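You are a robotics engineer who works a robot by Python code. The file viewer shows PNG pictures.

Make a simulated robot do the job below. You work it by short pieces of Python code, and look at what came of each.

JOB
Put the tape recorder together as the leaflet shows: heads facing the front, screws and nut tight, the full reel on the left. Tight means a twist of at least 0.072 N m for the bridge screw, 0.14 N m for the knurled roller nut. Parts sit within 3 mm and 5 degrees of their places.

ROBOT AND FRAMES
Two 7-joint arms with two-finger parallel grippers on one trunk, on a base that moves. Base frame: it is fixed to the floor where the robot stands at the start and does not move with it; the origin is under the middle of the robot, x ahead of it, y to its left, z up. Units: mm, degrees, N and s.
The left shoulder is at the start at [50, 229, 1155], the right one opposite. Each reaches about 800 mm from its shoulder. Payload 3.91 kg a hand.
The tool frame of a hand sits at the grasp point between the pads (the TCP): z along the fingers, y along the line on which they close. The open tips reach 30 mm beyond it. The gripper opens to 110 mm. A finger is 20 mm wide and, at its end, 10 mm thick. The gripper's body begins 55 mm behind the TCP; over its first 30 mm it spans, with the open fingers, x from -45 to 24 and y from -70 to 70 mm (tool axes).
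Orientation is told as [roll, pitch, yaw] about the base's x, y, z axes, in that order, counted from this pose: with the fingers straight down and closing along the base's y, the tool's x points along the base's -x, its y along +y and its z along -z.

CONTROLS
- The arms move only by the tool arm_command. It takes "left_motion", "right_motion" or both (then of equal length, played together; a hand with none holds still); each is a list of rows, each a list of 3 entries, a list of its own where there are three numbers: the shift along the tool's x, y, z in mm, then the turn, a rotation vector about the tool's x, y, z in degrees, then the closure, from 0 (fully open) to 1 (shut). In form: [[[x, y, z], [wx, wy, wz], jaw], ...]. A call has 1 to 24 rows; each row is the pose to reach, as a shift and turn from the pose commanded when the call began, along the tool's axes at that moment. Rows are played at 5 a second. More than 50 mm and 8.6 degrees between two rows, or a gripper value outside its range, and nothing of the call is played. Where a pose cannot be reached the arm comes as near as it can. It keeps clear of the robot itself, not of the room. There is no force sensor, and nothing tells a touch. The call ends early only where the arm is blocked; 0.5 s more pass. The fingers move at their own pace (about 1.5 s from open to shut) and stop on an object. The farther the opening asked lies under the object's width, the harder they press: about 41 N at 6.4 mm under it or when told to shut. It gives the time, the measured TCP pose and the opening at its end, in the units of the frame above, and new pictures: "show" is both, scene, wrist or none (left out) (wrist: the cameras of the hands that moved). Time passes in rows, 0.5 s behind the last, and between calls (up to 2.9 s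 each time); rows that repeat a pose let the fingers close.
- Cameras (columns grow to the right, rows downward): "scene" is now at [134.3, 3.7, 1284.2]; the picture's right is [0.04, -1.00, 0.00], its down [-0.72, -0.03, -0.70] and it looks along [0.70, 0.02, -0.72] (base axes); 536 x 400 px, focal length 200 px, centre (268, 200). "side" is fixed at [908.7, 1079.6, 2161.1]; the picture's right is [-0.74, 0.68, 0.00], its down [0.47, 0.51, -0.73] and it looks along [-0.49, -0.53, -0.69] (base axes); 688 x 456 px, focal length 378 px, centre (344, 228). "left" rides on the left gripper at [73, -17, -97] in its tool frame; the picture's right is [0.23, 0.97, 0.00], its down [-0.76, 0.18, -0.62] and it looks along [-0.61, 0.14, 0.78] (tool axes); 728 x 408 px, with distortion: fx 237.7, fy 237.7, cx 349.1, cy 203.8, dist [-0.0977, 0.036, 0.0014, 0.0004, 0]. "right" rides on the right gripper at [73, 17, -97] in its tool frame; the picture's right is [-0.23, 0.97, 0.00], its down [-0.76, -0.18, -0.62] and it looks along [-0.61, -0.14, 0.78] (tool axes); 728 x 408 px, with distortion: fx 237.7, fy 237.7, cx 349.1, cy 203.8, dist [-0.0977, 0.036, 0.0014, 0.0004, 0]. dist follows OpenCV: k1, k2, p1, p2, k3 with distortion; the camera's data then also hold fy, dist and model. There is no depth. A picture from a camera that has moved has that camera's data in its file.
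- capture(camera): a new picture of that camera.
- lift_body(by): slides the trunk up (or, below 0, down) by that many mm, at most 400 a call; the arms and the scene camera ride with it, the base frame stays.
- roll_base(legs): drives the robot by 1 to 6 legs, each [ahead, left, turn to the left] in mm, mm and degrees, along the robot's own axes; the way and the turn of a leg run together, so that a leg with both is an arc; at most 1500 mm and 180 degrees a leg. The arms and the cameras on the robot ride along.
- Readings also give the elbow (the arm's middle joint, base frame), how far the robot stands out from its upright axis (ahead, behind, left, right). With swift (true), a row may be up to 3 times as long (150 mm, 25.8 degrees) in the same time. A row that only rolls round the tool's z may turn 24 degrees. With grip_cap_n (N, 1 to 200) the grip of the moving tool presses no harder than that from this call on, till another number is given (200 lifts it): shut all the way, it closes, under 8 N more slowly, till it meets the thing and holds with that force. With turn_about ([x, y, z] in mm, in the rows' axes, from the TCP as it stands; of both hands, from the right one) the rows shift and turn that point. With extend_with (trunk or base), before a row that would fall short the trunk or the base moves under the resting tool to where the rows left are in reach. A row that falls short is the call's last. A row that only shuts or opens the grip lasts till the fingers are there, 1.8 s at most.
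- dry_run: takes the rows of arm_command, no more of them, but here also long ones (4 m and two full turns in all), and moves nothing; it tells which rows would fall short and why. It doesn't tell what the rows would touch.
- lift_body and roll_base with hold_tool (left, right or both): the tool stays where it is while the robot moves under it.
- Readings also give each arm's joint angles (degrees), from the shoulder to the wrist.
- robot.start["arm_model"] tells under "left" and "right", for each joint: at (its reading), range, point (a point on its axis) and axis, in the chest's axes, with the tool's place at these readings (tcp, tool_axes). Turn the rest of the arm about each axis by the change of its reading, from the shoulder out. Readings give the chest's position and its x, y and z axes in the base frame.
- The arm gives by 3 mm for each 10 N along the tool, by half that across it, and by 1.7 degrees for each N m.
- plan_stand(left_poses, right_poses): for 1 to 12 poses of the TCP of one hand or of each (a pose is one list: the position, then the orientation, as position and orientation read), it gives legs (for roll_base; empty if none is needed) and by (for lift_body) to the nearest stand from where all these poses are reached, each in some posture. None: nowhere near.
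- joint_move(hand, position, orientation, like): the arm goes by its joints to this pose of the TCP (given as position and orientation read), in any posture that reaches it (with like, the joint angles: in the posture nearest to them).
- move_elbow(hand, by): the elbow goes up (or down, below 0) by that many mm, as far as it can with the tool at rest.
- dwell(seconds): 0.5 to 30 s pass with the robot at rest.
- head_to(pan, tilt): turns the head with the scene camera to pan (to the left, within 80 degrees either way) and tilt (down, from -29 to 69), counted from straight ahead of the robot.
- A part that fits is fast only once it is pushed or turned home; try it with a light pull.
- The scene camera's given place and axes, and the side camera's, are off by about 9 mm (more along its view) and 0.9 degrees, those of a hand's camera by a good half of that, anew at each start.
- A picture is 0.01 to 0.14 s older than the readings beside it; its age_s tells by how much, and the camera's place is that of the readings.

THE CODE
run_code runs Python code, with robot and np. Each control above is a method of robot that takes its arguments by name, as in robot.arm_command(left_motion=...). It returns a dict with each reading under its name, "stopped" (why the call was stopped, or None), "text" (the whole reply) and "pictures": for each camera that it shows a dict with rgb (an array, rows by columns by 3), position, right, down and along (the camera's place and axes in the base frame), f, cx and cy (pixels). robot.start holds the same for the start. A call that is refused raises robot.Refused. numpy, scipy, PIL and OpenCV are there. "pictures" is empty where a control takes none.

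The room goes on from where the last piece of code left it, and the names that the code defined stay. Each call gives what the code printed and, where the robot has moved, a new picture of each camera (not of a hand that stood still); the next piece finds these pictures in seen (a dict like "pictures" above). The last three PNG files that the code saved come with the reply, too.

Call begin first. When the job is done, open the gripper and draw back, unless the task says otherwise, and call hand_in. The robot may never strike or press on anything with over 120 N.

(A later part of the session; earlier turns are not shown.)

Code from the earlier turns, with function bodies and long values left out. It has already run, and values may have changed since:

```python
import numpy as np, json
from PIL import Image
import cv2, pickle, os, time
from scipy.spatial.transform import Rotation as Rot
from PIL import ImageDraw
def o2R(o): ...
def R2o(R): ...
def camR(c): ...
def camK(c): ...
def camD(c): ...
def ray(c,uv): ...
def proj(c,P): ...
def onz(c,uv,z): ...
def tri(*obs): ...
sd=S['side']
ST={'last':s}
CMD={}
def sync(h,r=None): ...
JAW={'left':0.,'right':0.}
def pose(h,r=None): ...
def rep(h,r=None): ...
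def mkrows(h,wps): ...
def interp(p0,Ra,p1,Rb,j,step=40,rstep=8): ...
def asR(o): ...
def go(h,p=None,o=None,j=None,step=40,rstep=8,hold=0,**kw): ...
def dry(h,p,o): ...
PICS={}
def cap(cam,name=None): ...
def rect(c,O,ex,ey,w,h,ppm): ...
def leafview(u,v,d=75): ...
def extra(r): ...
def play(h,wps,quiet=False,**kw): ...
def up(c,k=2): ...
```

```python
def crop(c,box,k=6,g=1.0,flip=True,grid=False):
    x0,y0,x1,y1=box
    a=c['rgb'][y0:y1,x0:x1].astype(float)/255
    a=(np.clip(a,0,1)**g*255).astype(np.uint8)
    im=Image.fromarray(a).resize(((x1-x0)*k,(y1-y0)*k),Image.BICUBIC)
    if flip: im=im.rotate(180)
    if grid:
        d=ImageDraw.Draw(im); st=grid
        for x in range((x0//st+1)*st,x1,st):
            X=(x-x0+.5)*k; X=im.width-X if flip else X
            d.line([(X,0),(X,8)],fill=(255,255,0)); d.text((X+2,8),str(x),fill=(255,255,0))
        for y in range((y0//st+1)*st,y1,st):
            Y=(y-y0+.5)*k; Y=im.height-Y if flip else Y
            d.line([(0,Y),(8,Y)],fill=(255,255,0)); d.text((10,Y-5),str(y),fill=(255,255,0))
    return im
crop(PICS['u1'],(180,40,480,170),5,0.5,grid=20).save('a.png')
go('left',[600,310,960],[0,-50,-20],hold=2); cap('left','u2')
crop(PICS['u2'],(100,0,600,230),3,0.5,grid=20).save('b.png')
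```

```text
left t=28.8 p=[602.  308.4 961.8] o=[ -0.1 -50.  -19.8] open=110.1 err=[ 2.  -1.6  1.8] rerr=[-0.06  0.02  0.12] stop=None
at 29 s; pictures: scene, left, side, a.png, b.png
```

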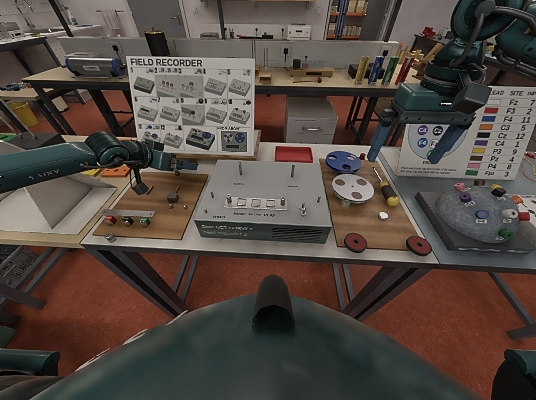

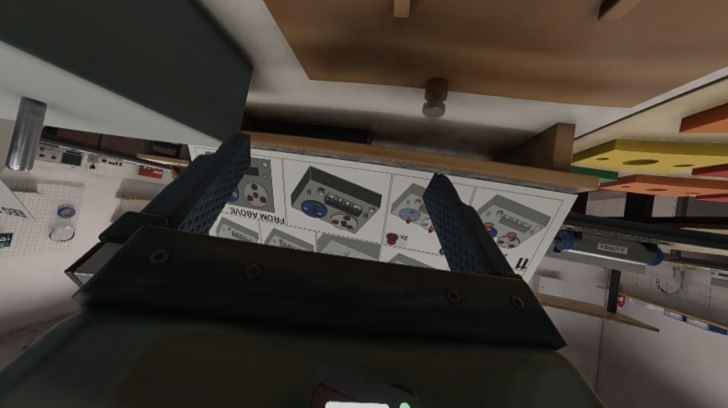

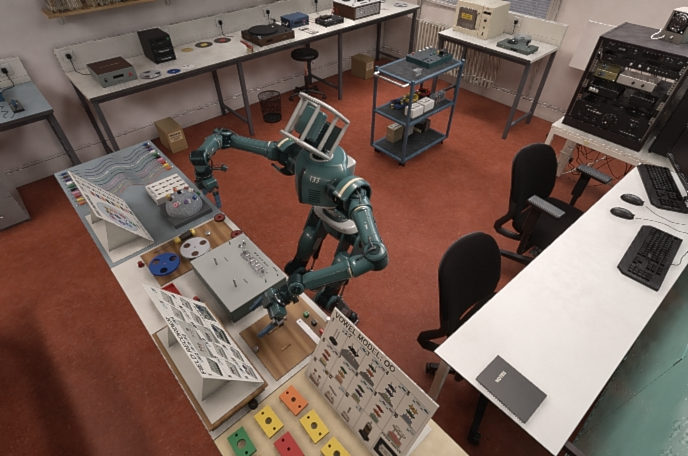

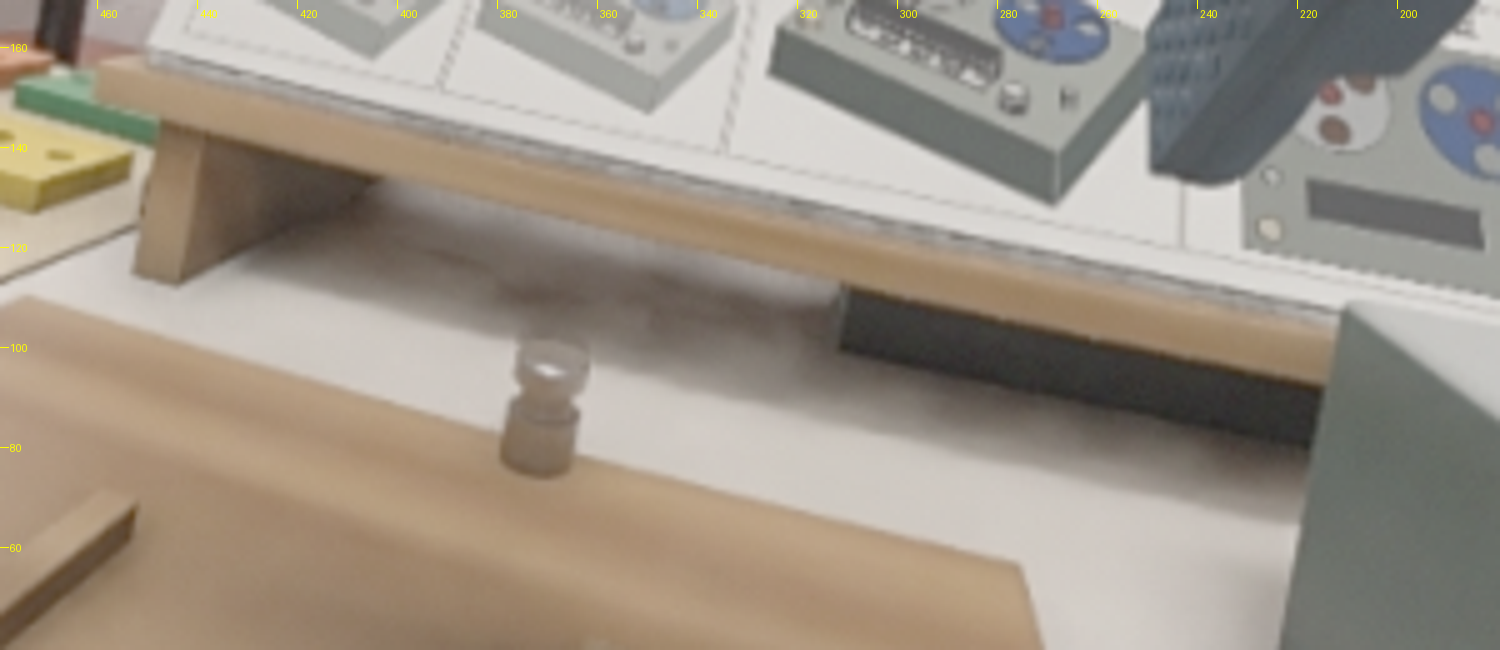

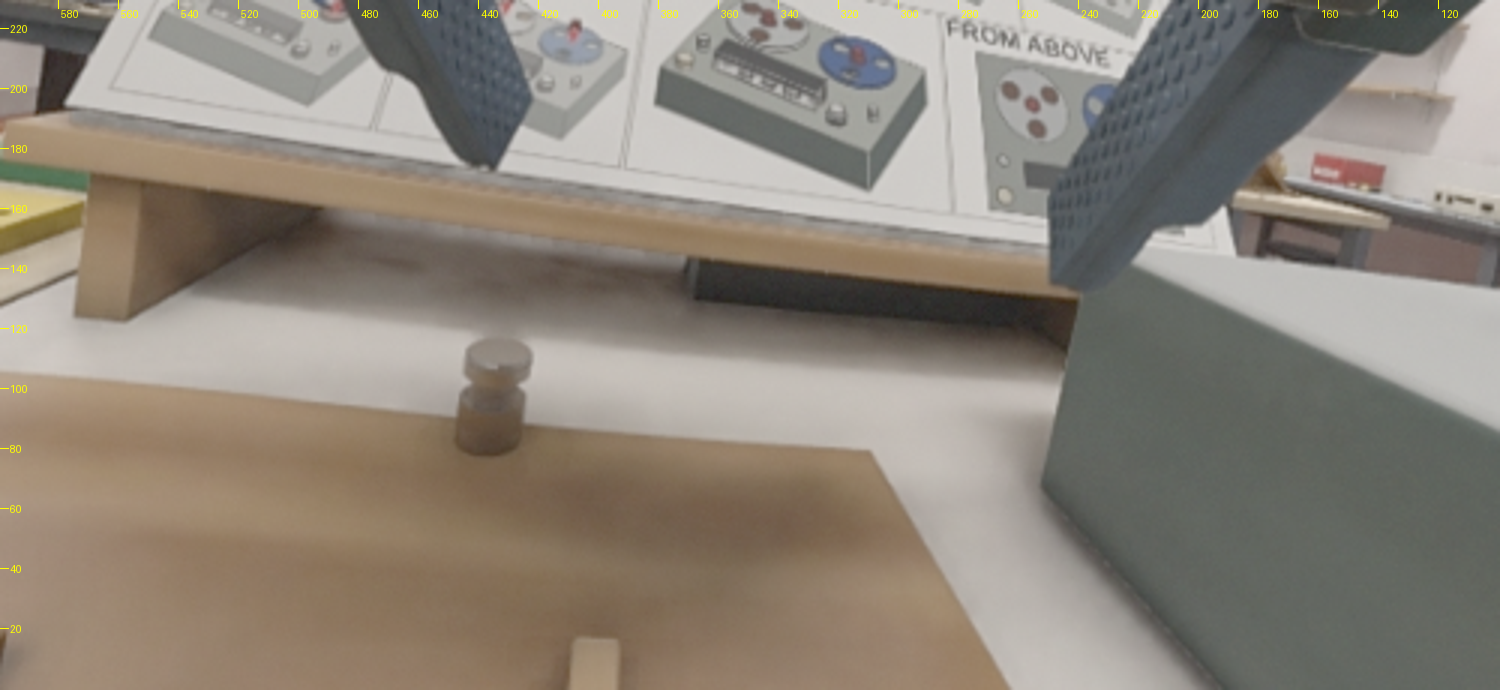

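```python
go('left',[540,300,1050],[0,-30,0])
for i in range(5):
    r=robot.dwell(seconds=0.5); ST['last']=r; rep('left'); print(r['chest position'],r['robot x, y, heading'])
r=robot.capture(camera='left'); print(r['text']); print({k:v for k,v in r['pictures']['left'].items() if k!='rgb'})
for i in range(6):
    go('left',CMD['left'][0]+[0,0,0.0]); print(ST['last']['chest position'])
c=PICS['u2']; 
print('cover corner',tri((PICS['u1'],(311.5,99.5)),(c,(367,130))), onz(c,(367,130),850), onz(PICS['u1'],(311.5,99.5),850))
print('leg',tri((PICS['u1'],(443.5,112.5)),(c,(556.5,122.5))), onz(c,(556.5,122.5),850))
```

```text
left t=30.1 p=[ 540.3  299.9 1052.6] o=[  0.3 -30.2  -0.3] open=110.1 err=[ 0.3 -0.1  2.6] rerr=[ 0.26 -0.2  -0.15] stop=None
left t=30.6 p=[ 540.6  299.8 1052.1] o=[  0.3 -30.1  -0.3] open=110.1 err=[ 0.6 -0.2  2.1] rerr=[ 0.26 -0.1  -0.15] stop=None
[-0.7, -0.7, 1159.1] [1.5, 3.2, 0.1]
left t=31.1 p=[ 540.   298.8 1050.6] o=[  0.3 -30.1  -0.4] open=110.1 err=[ 0.  -1.2  0.6] rerr=[ 0.26 -0.1  -0.25] stop=None
[-0.7, -0.7, 1159.1] [1.5, 3.2, 0.1]
left t=31.6 p=[ 540.   298.8 1050.7] o=[  0.3 -30.1  -0.4] open=110.1 err=[ 0.  -1.2  0.7] rerr=[ 0.26 -0.1  -0.25] stop=None
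[-0.7, -0.7, 1159.1] [1.5, 3.2, 0.1]
left t=32.1 p=[ 540.   298.8 1050.7] o=[  0.3 -30.1  -0.4] open=110.1 err=[ 0.  -1.2  0.7] rerr=[ 0.26 -0.1  -0.25] stop=None
[-0.7, -0.7, 1159.1] [1.5, 3.2, 0.1]
left t=32.6 p=[ 540.   298.8 1050.7] o=[  0.3 -30.1  -0.4] open=110.1 err=[ 0.  -1.2  0.7] rerr=[ 0.26 -0.1  -0.25] stop=None
[-0.7, -0.7, 1159.1] [1.5, 3.2, 0.1]
taken
{'position': array([ 428.1,  281.8, 1099.8]), 'right': array([-0.19,  0.97, -0.11]), 'down': array([0.35, 0.17, 0.92]), 'along': array([ 0.92,  0.14, -0.37]), 'f': 237.7, 'cx': 349.1, 'cy': 203.8, 'fy': 237.7, 'dist': array([-0.1 ,  0.04,  0.  ,  0.  ,  0.  ]), 'model': 'radial', 'age_s': 0.044}
left t=32.9 p=[ 540.   298.8 1050.7] o=[  0.3 -30.1  -0.4] open=110.1 err=[ 0.  -1.2  0.7] rerr=[ 0.26 -0.1  -0.25] stop=None
[-0.7, -0.7, 1159.1]
left t=33.2 p=[ 540.   298.8 1050.7] o=[  0.3 -30.1  -0.4] open=110.1 err=[ 0.  -1.2  0.7] rerr=[ 0.26 -0.1  -0.25] stop=None
[-0.7, -0.7, 1159.1]
left t=33.5 p=[ 540.   298.8 1050.7] o=[  0.3 -30.1  -0.4] open=110.1 err=[ 0.  -1.2  0.7] rerr=[ 0.26 -0.1  -0.25] stop=None
[-0.7, -0.7, 1159.1]
left t=33.8 p=[ 540.   298.8 1050.7] o=[  0.3 -30.1  -0.4] open=110.1 err=[ 0.  -1.2  0.7] rerr=[ 0.26 -0.1  -0.25] stop=None
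[-0.7, -0.7, 1159.1]
left t=34.1 p=[ 540.   298.8 1050.7] o=[  0.3 -30.1  -0.4] open=110.1 err=[ 0.  -1.2  0.7] rerr=[ 0.26 -0.1  -0.25] stop=None
[-0.7, -0.7, 1159.1]
left t=34.4 p=[ 540.   298.8 1050.7] o=[  0.3 -30.1  -0.4] open=110.1 err=[ 0.  -1.2  0.7] rerr=[ 0.26 -0.1  -0.25] stop=None
[-0.7, -0.7, 1159.1]
cover corner (array([803.09, 273.25, 849.32]), [0.008414129449930136, 0.008414129449933158]) [801.23 273.61 850.  ] [801.12 273.43 850.  ]
leg (array([702.27, 456.47, 858.89]), [0.47972788591075155, 0.47972788591082605]) [720.8  467.14 850.  ]
at 34 s; pictures: scene, left, side
```

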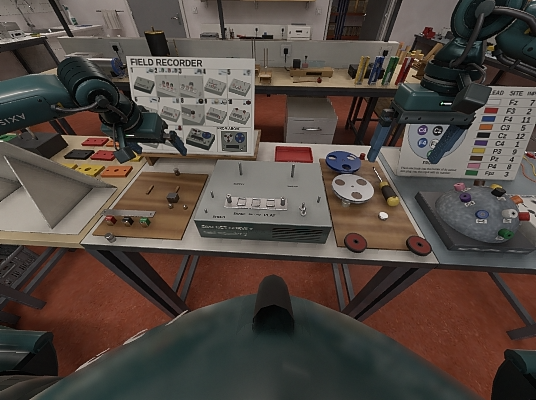

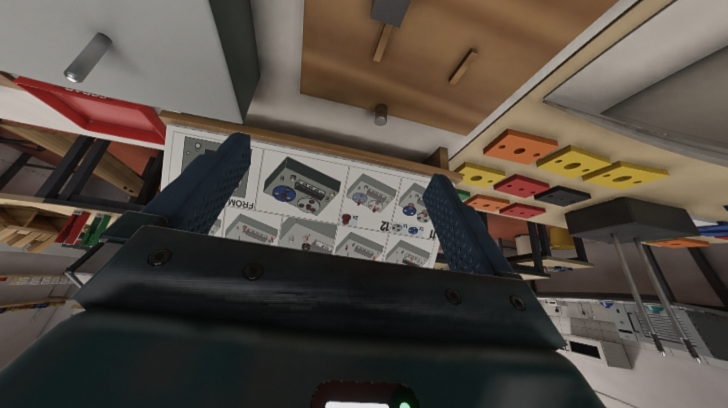

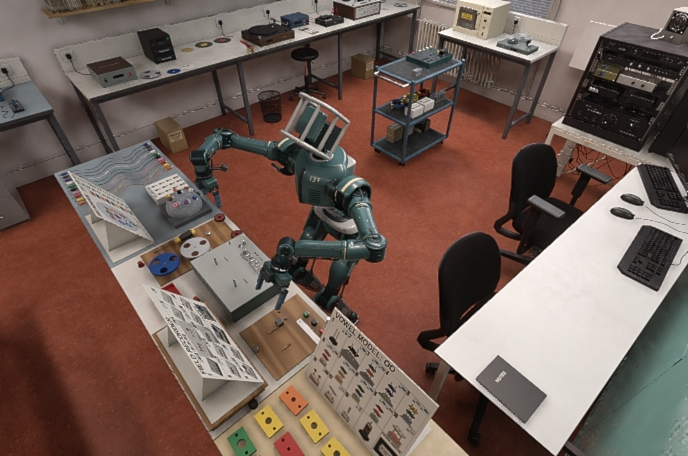

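```python
VIEWS={}
def snap(h,name=None,settle=0.5):
    if settle:
        r=robot.dwell(seconds=settle); ST['last']=r
    c=dict(robot.capture(camera=h)['pictures'][h])
    if h in CMD:
        c['tp'],c['tR']=pose(h); c['cp'],c['cR']=CMD[h][0].copy(),CMD[h][1].copy(); c['open']=ST['last'][h+'_opening']; c['hand']=h
    name=name or f'{h[0]}{len(VIEWS)}'
    VIEWS[name]=c; c['name']=name
    return c
def Rz(a): return Rot.from_euler('z',a,degrees=True).as_matrix()
def Rx(a): return Rot.from_euler('x',a,degrees=True).as_matrix()
def Ry(a): return Rot.from_euler('y',a,degrees=True).as_matrix()
def trygo(h,p,o,**kw):
    try: go(h,p,o,quiet=True,**kw); return True
    except RuntimeError as e: return False
t0=time.time()
go('left',[620,250,1130],[0,-45,0])
n=0
for (p,pit,yaw,rolls) in [([620,250,1130],-45,0,[0,-40,-80,-120,-160,-200,-240]),([640,200,1120],-55,15,[-240,-180,-120,-60,0]),([600,280,1140],-30,0,[0,-60,-120,-180,-230])]:
    for ro in rolls:
        ok=trygo('left',p,o2R([0,pit,yaw])@Rz(ro))
        snap('left',f'cl{n}'); n+=1
rep('left'); print(time.time()-t0)
def sheet(names,cols=4,k=0.55):
    w,h=int(728*k),int(408*k); rows=(len(names)+cols-1)//cols
    im=Image.new('RGB',(w*cols,h*rows))
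    for i,nm in enumerate(names):
        t=Image.fromarray(VIEWS[nm]['rgb']).resize((w,h),Image.LANCZOS); ImageDraw.Draw(t).text((4,h-14),nm,fill=(255,255,0)); im.paste(t,((i%cols)*w,(i//cols)*h))
    return im
sheet([f'cl{i}' for i in range(n)]).save('a.png')
```

```text
left t=35.8 p=[ 623.8  248.4 1132.8] o=[  0.3 -44.8   0.1] open=110.1 err=[ 3.8 -1.6  2.8] rerr=[0.21 0.2  0.31] stop=None
left t=71.8 p=[ 600.8  279.9 1139.1] o=[  23.9   18.9 -125.8] open=110.1 err=[ 0.8 -0.1 -0.9] rerr=[ 0.1  -0.12  0.19] stop=None
40.68226099014282
at 72 s; pictures: scene, left, side, a.png
```

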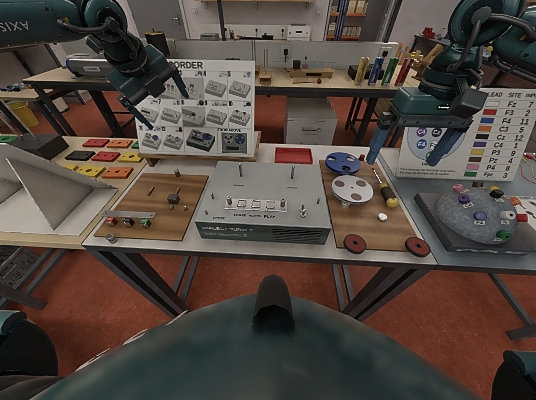

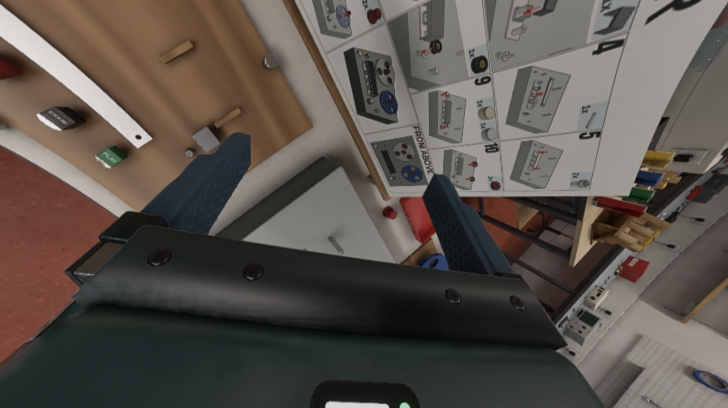

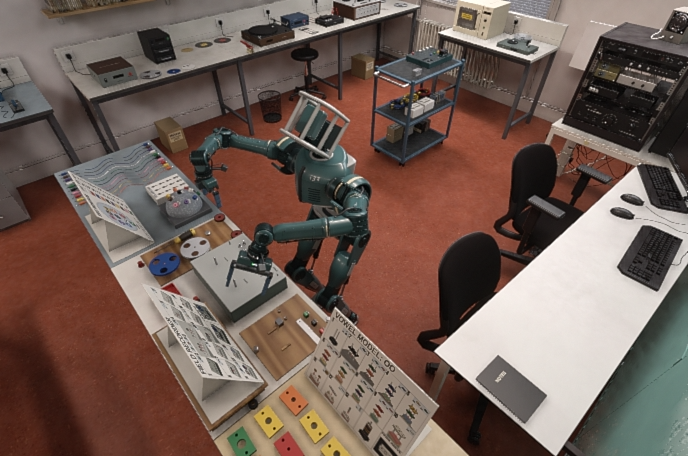

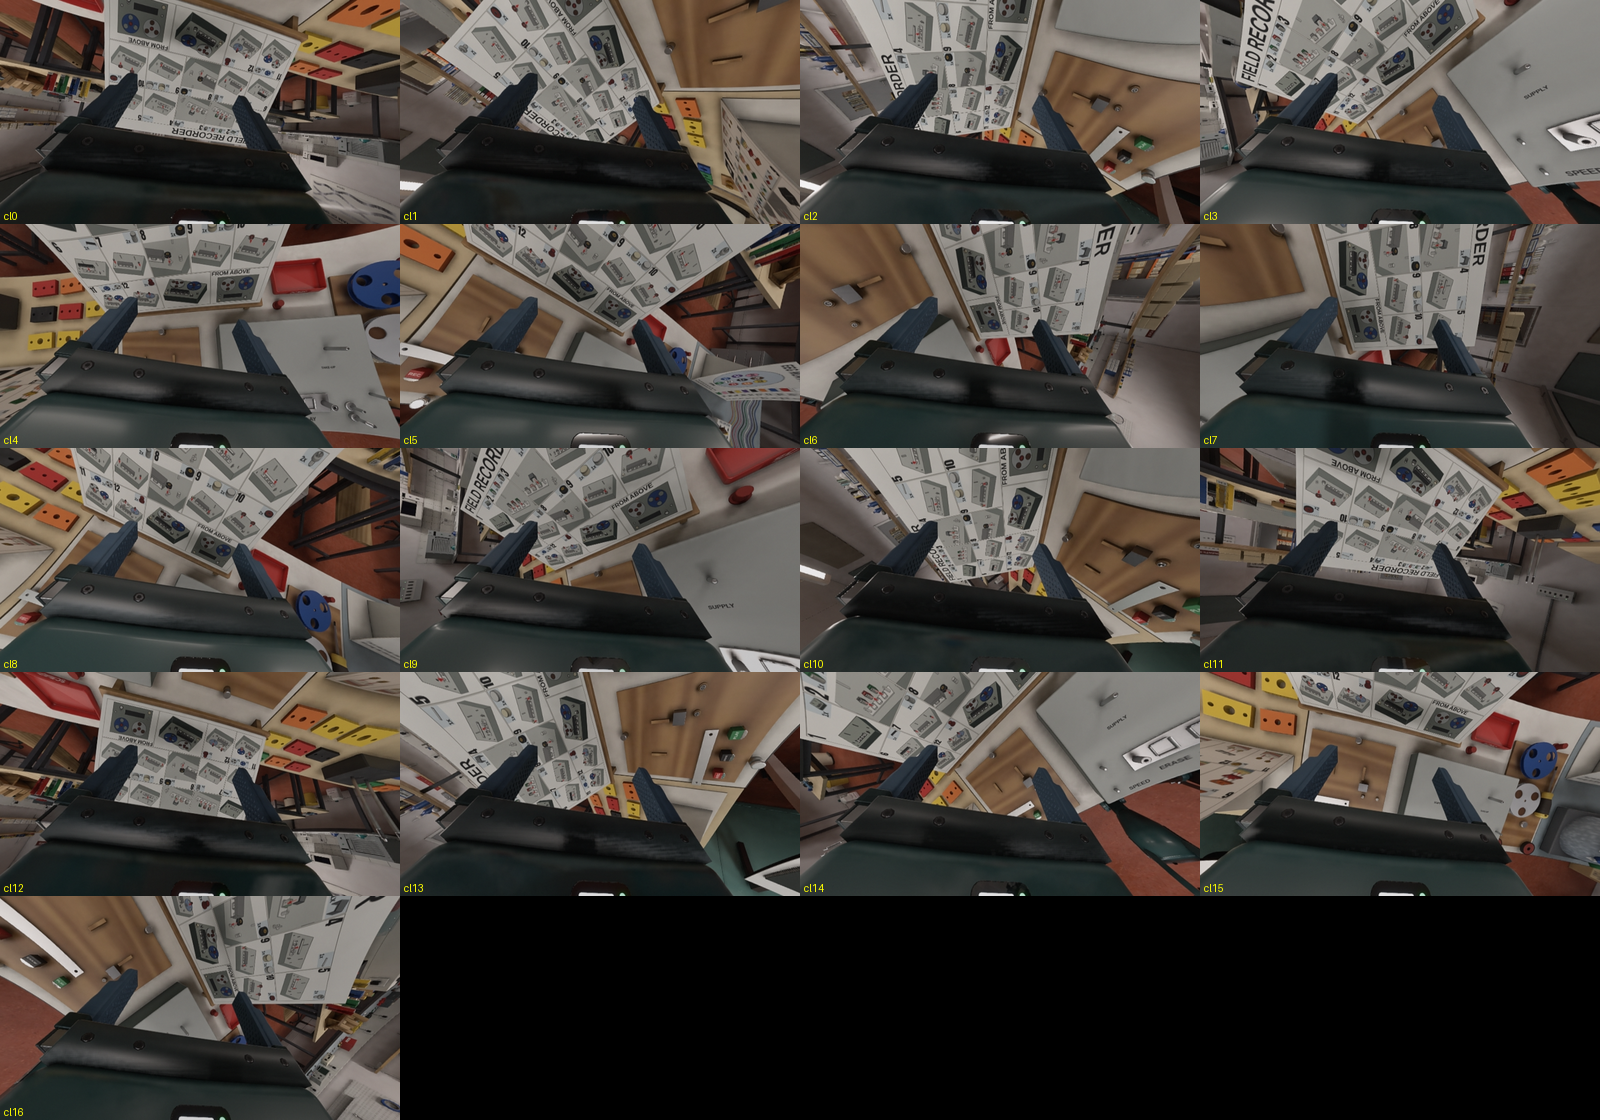

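```python
def gopath(h,pts,**kw):
    # pts: list of (p,o); interpolated in one go
    p0,Ra=CMD[h]; w=[]
    for p,o in pts:
        p=np.array(p,float);Rb=asR(o); w+=interp(p0,Ra,p,Rb,JAW[h],kw.get('step',40),kw.get('rstep',8)); p0,Ra=p,Rb
    return play(h,w,quiet=kw.get('quiet',False))
go('right',[400,-330,1150],[0,0,0],quiet=True)
names=[]
for i,(p,yaw) in enumerate([([520,120,1040],230),([470,30,1040],180),([560,30,1040],180),([500,0,1030],135),([500,20,1030],90),([500,100,1030],45),([520,30,1030],0),([600,60,1040],0),([500,-40,1030],0),([480,140,1030],0),([520,300,980],10),([480,380,980],20),([480,340,980],90),([560,300,1000],90),([480,320,1000],170)]):
    if i==12: trygo('left',[480,340,1000],[0,0,60])
    if i==10: trygo('left',[500,300,1030],[0,0,10])
    ok=trygo('left',p,[0,0,yaw]); snap('left',f'dl{i}'); names.append(f'dl{i}')
rep('left')
sheet(names).save('a.png')
```

```text
left t=104.1 p=[ 481.6  318.8 1003.1] o=[ -0.4   0.  170.1] open=110.1 err=[ 1.6 -1.2  3.1] rerr=[ 0.39 -0.07  0.1 ] stop=None
at 104 s; pictures: scene, right, left, side, a.png
```

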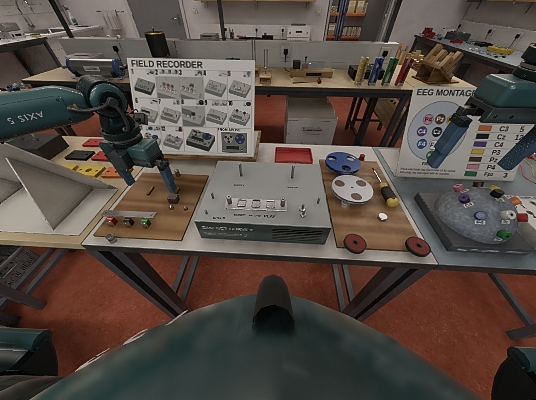

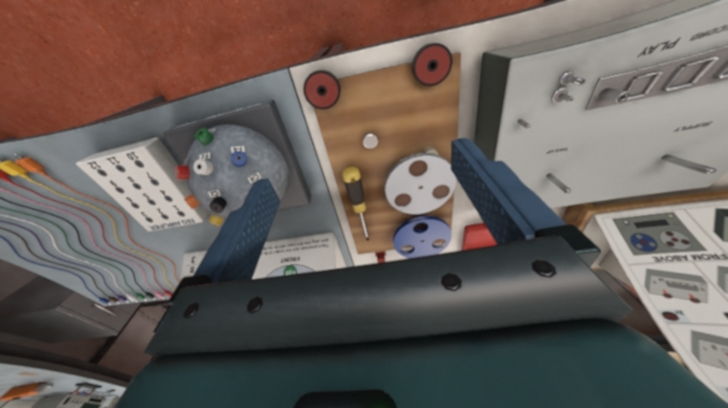

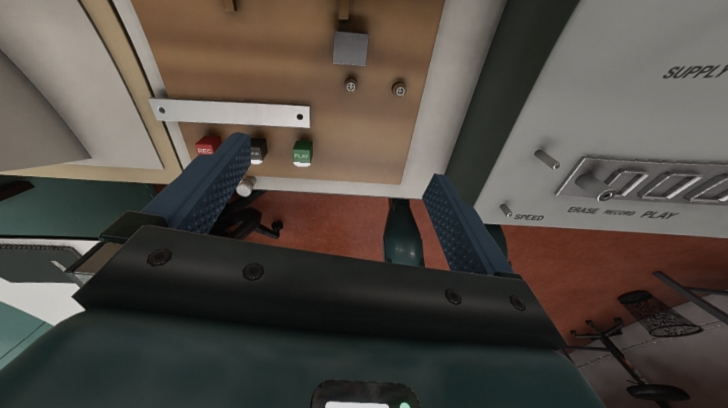

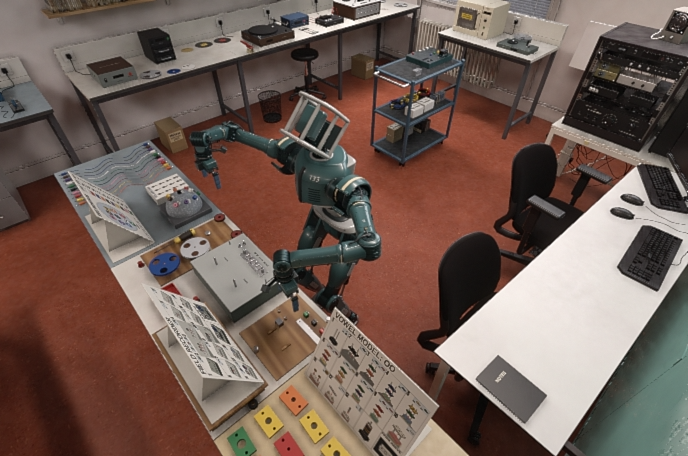

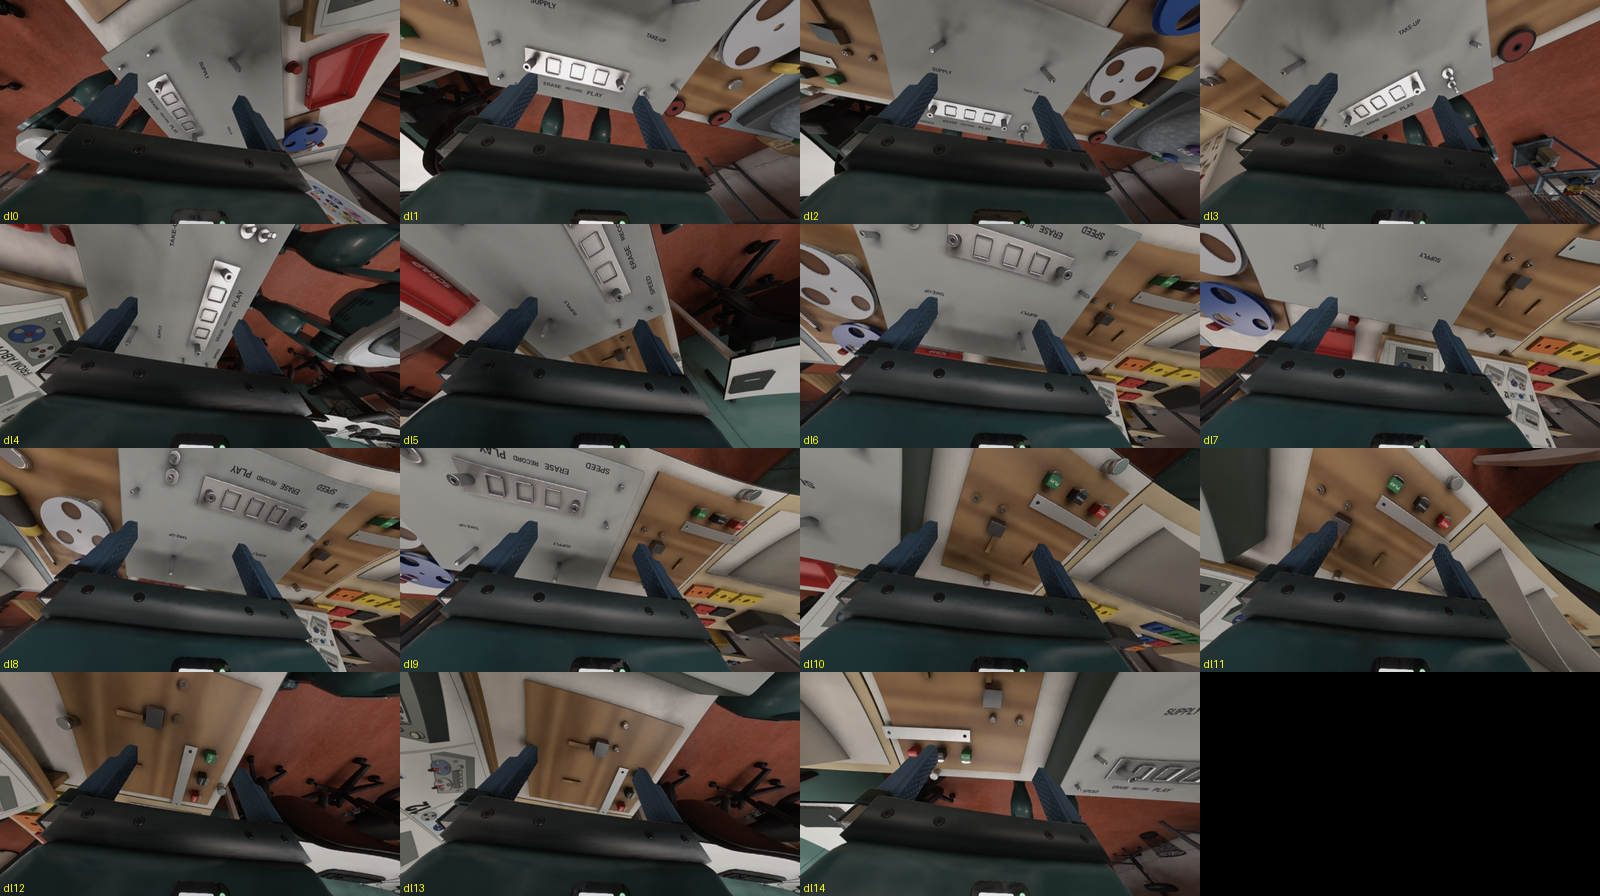

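```python
go('left',[450,330,1080],[0,0,90],quiet=True)
go('left',[360,330,1100],[0,0,30])
print(ST['last']['left_elbow'])
names=[]
go('right',[480,-100,1120],[0,0,0],quiet=True)
i=0
for (p,pit,yaw,rolls) in [([600,90,1130],-45,25,[0,50,100,150,200,250]),([620,130,1120],-60,25,[250,190,130,70,10,-30])]:
    for ro in rolls:
        ok=trygo('right',p,o2R([0,pit,yaw])@Rz(ro))
        snap('right',f'cr{i}'); names.append(f'cr{i}'); i+=1
rep('right')
sheet(names).save('a.png')
```

```text
left t=109.0 p=[ 360.7  328.7 1101.1] o=[ 0.  -0.1 30. ] open=110.1 err=[ 0.7 -1.3  1.1] rerr=[ 0.05 -0.09  0.  ] stop=None
[145.5, 520.2, 1207.0]
right t=140.0 p=[ 619.1  130.9 1120.2] o=[-40.9 -48.5  74.4] open=110.2 err=[-0.9  0.9  0.2] rerr=[-0.09  0.02  0.29] stop=None
at 140 s; pictures: scene, right, left, side, a.png
```

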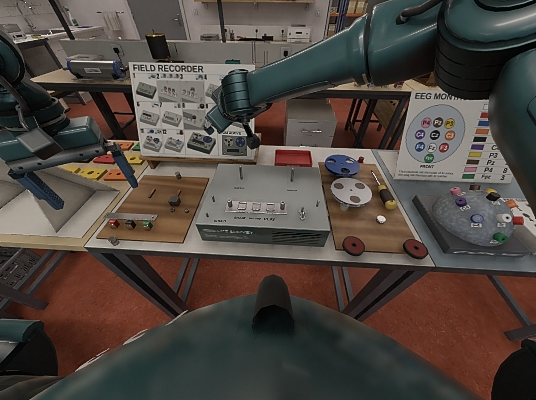

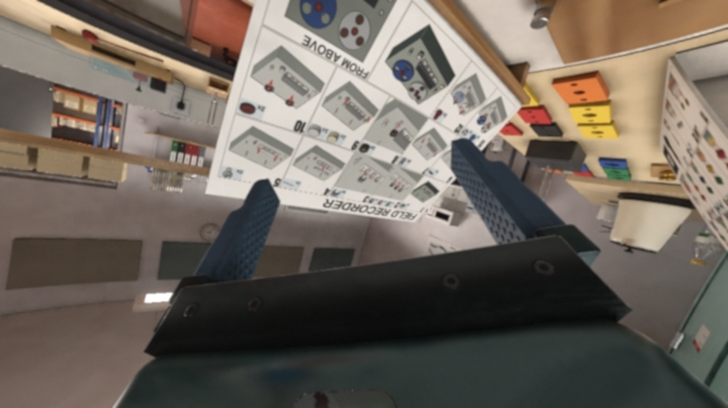

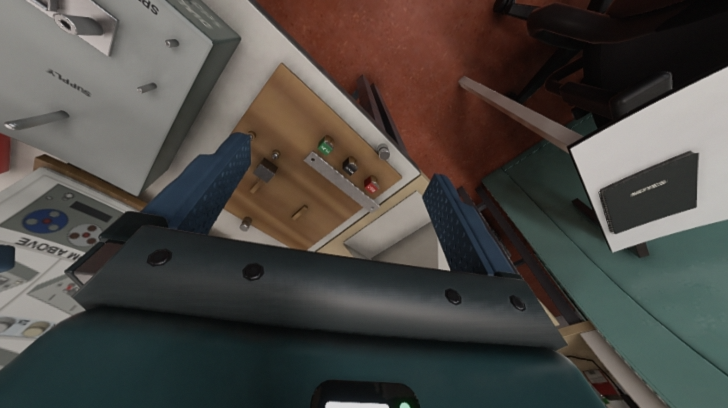

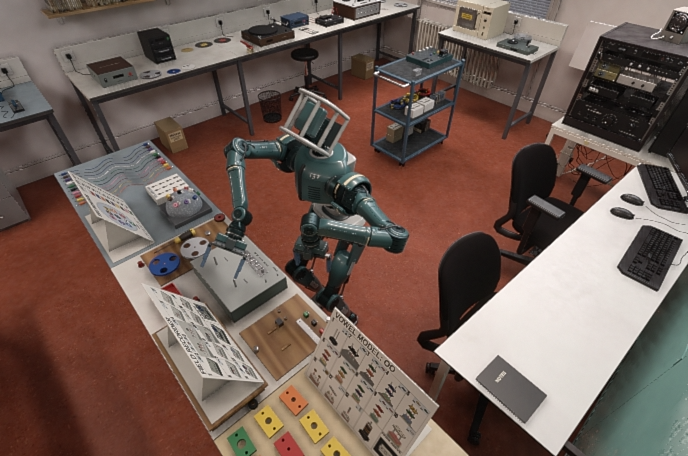

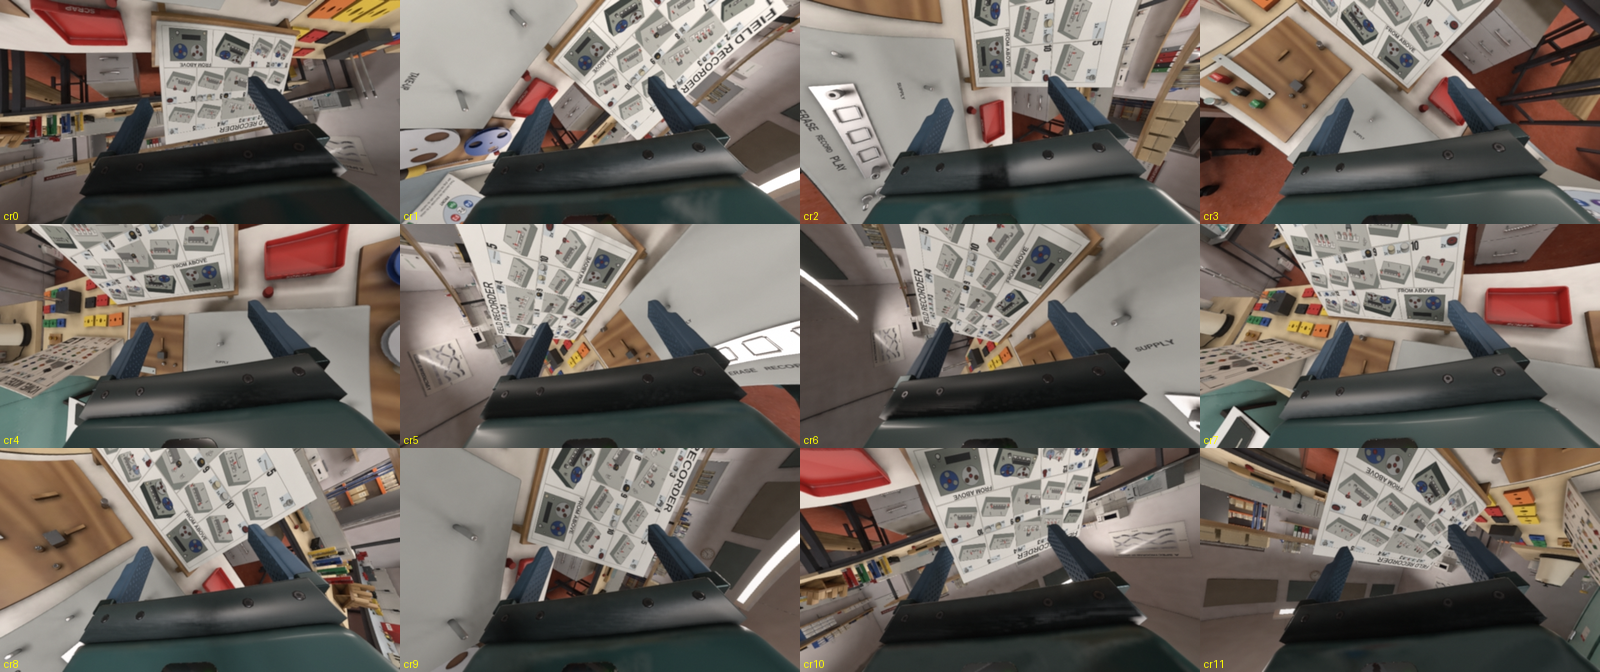

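```python
trygo('right',[520,30,1100],[0,0,0])
names=[]
for i,(p,yaw) in enumerate([([520,30,1030],0),([480,-30,1030],10),([500,0,1030],-45),([500,40,1030],-90),([490,20,1030],-135),([470,20,1040],-180),([560,-60,1040],-180),([560,-250,1040],-150),([560,-270,1020],-90),([470,-270,1000],-60),([470,-280,1000],0),([600,-270,1000],0)]):
    ok=trygo('right',p,[0,0,yaw]); snap('right',f'dr{i}'); names.append(f'dr{i}')
trygo('right',[600,-240,980],[0,-45,0]); snap('right','dr12'); names.append('dr12')
trygo('right',[720,-100,1040],[0,-30,20]); snap('right','dr13'); names.append('dr13')
rep('right')
sheet(names).save('a.png')
```

```text
right t=169.9 p=[ 719.2  -96.2 1040.5] o=[  0.1 -30.1  20.2] open=110.2 err=[-0.8  3.8  0.5] rerr=[ 0.12 -0.06  0.25] stop=None
at 170 s; pictures: scene, right, side, a.png
```

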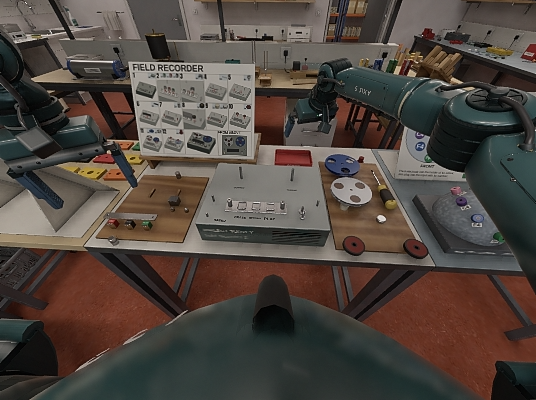

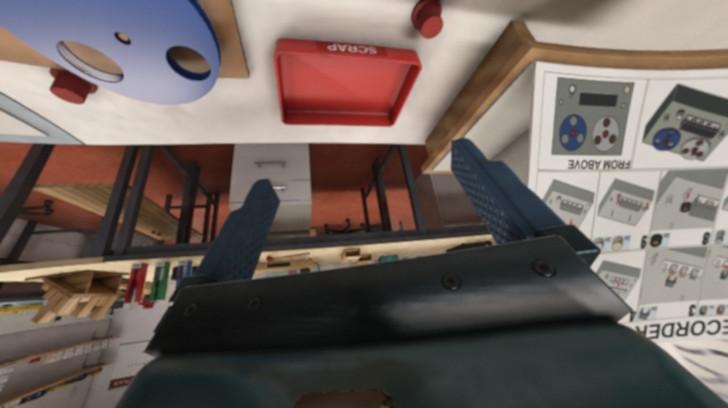

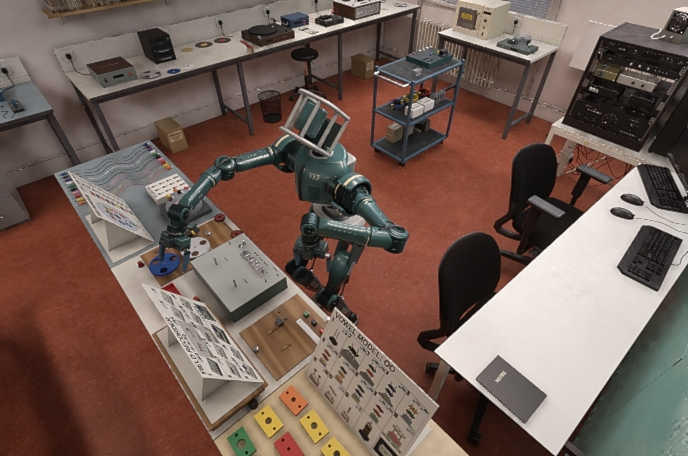

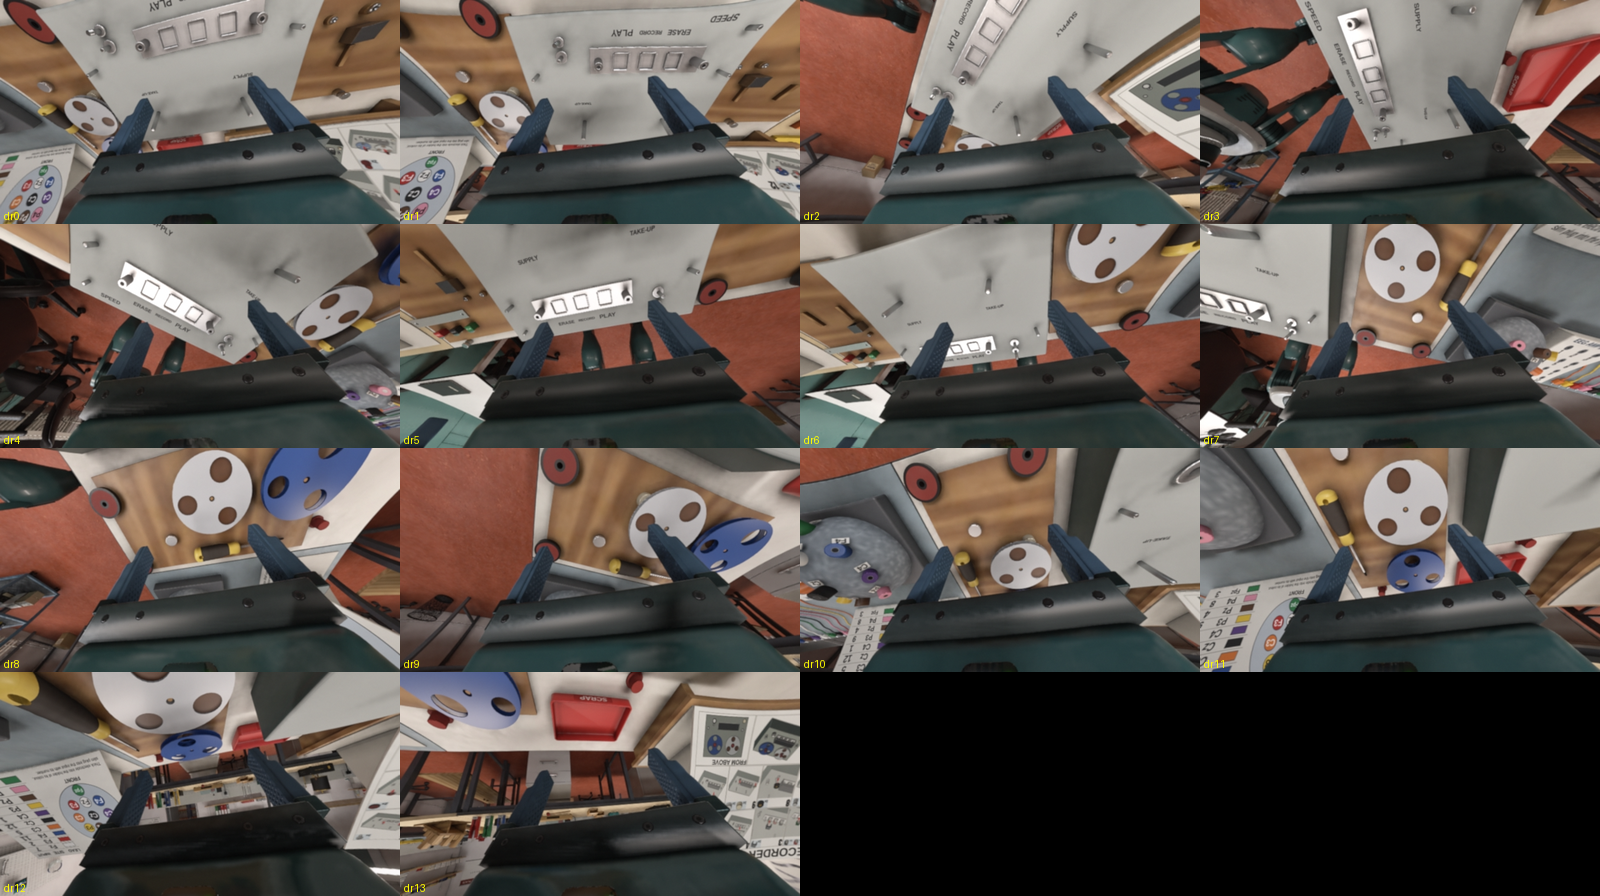

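```python
from scipy.optimize import least_squares
from scipy.sparse import lil_matrix
import scipy.sparse as sp, scipy.sparse.linalg as spl
def gmask(h):
    m=np.full((408,728),255,np.uint8)
    if h=='left':
        poly=[(0,408),(0,350),(60,268),(95,228),(135,205),(192,150),(228,126),(256,128),(258,170),(222,230),(420,254),(416,190),(430,168),(452,168),(490,205),(522,265),(548,275),(575,345),(620,408)]
    else:
        poly=[(100,408),(138,345),(170,280),(190,262),(222,205),(252,175),(275,172),(286,200),(265,268),(480,240),(445,165),(446,135),(474,132),(510,158),(570,215),(606,242),(642,315),(728,385),(728,408)]
    cv2.fillPoly(m,[np.array(poly)],0); return m
GM={h:gmask(h) for h in ('left','right')}
# nominal hand-eye from given data
HE0={}
for h in ('left','right'):
    ts=[];Rs=[]
    for v in VIEWS.values():
        if v.get('hand')==h:
            ts.append(v['tR'].T@(v['position']-v['tp'])); Rs.append(v['tR'].T@camR(v).T)
    HE0[h]=(np.mean(ts,0),Rot.from_matrix(Rs).mean().as_matrix()); print(h,HE0[h][0],np.std(ts,0),np.degrees((Rot.from_matrix(Rs)*Rot.from_matrix(Rs).mean().inv()).magnitude()).max())
sift=cv2.SIFT_create(contrastThreshold=0.015)
def feats(v):
    g=cv2.cvtColor(v['rgb'],cv2.COLOR_RGB2GRAY)
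    g=cv2.resize(g,None,fx=2,fy=2,interpolation=cv2.INTER_CUBIC)
    k,d=sift.detectAndCompute(g,cv2.resize(GM[v['hand']],None,fx=2,fy=2,interpolation=cv2.INTER_NEAREST))
    uv=(np.array([p.pt for p in k])-0.25+0.5)/2-0.5
    d=np.sqrt(d/d.sum(1,keepdims=True)).astype(np.float32)
    sz=np.array([p.size for p in k])/2
    keep=sz<12
    uv,d=uv[keep],d[keep]
    n=cv2.undistortPointsIter(uv.reshape(-1,1,2),camK(v),camD(v),None,None,(3,50,1e-9)).reshape(-1,2)
    v['kp'],v['des'],v['kn']=uv,d,np.c_[n,np.ones(len(n))]
t0=time.time()
NM=[n for n in VIEWS if n[:2] in('cl','dl','cr','dr')]
for n in NM: feats(VIEWS[n])
print([len(VIEWS[n]['kp']) for n in NM],time.time()-t0)
def match(a,b,tol=0.025,ratio=0.8):
    da=a['kn']@camR(a); db=b['kn']@camR(b)
    da/=np.linalg.norm(da,axis=1)[:,None]; db/=np.linalg.norm(db,axis=1)[:,None]
    t=b['position']-a['position']; t=t/np.linalg.norm(t)
    na=np.cross(t,da); na/=np.linalg.norm(na,axis=1)[:,None]
    E=np.abs(na@db.T)<tol
    D=np.sqrt(np.maximum(2-2*a['des']@b['des'].T,0)); D[~E]=2
    j=D.argmin(1); i=np.arange(len(j)); d1=D[i,j]; mut=D.argmin(0)[j]==i; D[i,j]=2; d2=D.min(1)
    ok=mut&(d1<ratio*d2)&(d1<0.42)
    return i[ok],j[ok]
MT={}
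for ia,a in enumerate(NM):
    for b in NM[ia+1:]:
        A,B=VIEWS[a],VIEWS[b]
        if np.linalg.norm(A['position']-B['position'])<15: continue
        i,j=match(A,B)
        if len(i)>=6: MT[a,b]=(i,j)
print(len(MT),sum(len(v[0]) for v in MT.values()),time.time()-t0)
```

```text
left [ 72.79 -16.93 -97.02] [0.72 1.11 0.86] 0.22758911883345836
right [ 72.62  16.93 -97.3 ] [0.81 1.17 0.76] 0.24089572594109787
[4294, 3299, 2925, 3091, 2240, 3175, 3051, 2531, 3031, 3157, 2932, 3762, 3390, 2929, 2517, 2557, 2828, 1277, 1105, 1057, 1450, 1570, 1123, 1718, 1115, 1898, 1824, 953, 862, 996, 1168, 1038, 1625, 1539, 1281, 861, 1336, 1490, 1329, 1526, 1450, 1150, 1882, 1822, 885, 949, 617, 892, 739, 516, 466, 669, 367, 269, 729, 486, 1132, 986] 41.11103701591492
1240 96057 167.7989194393158
at 170 s; pictures: none, as the robot has not moved
```

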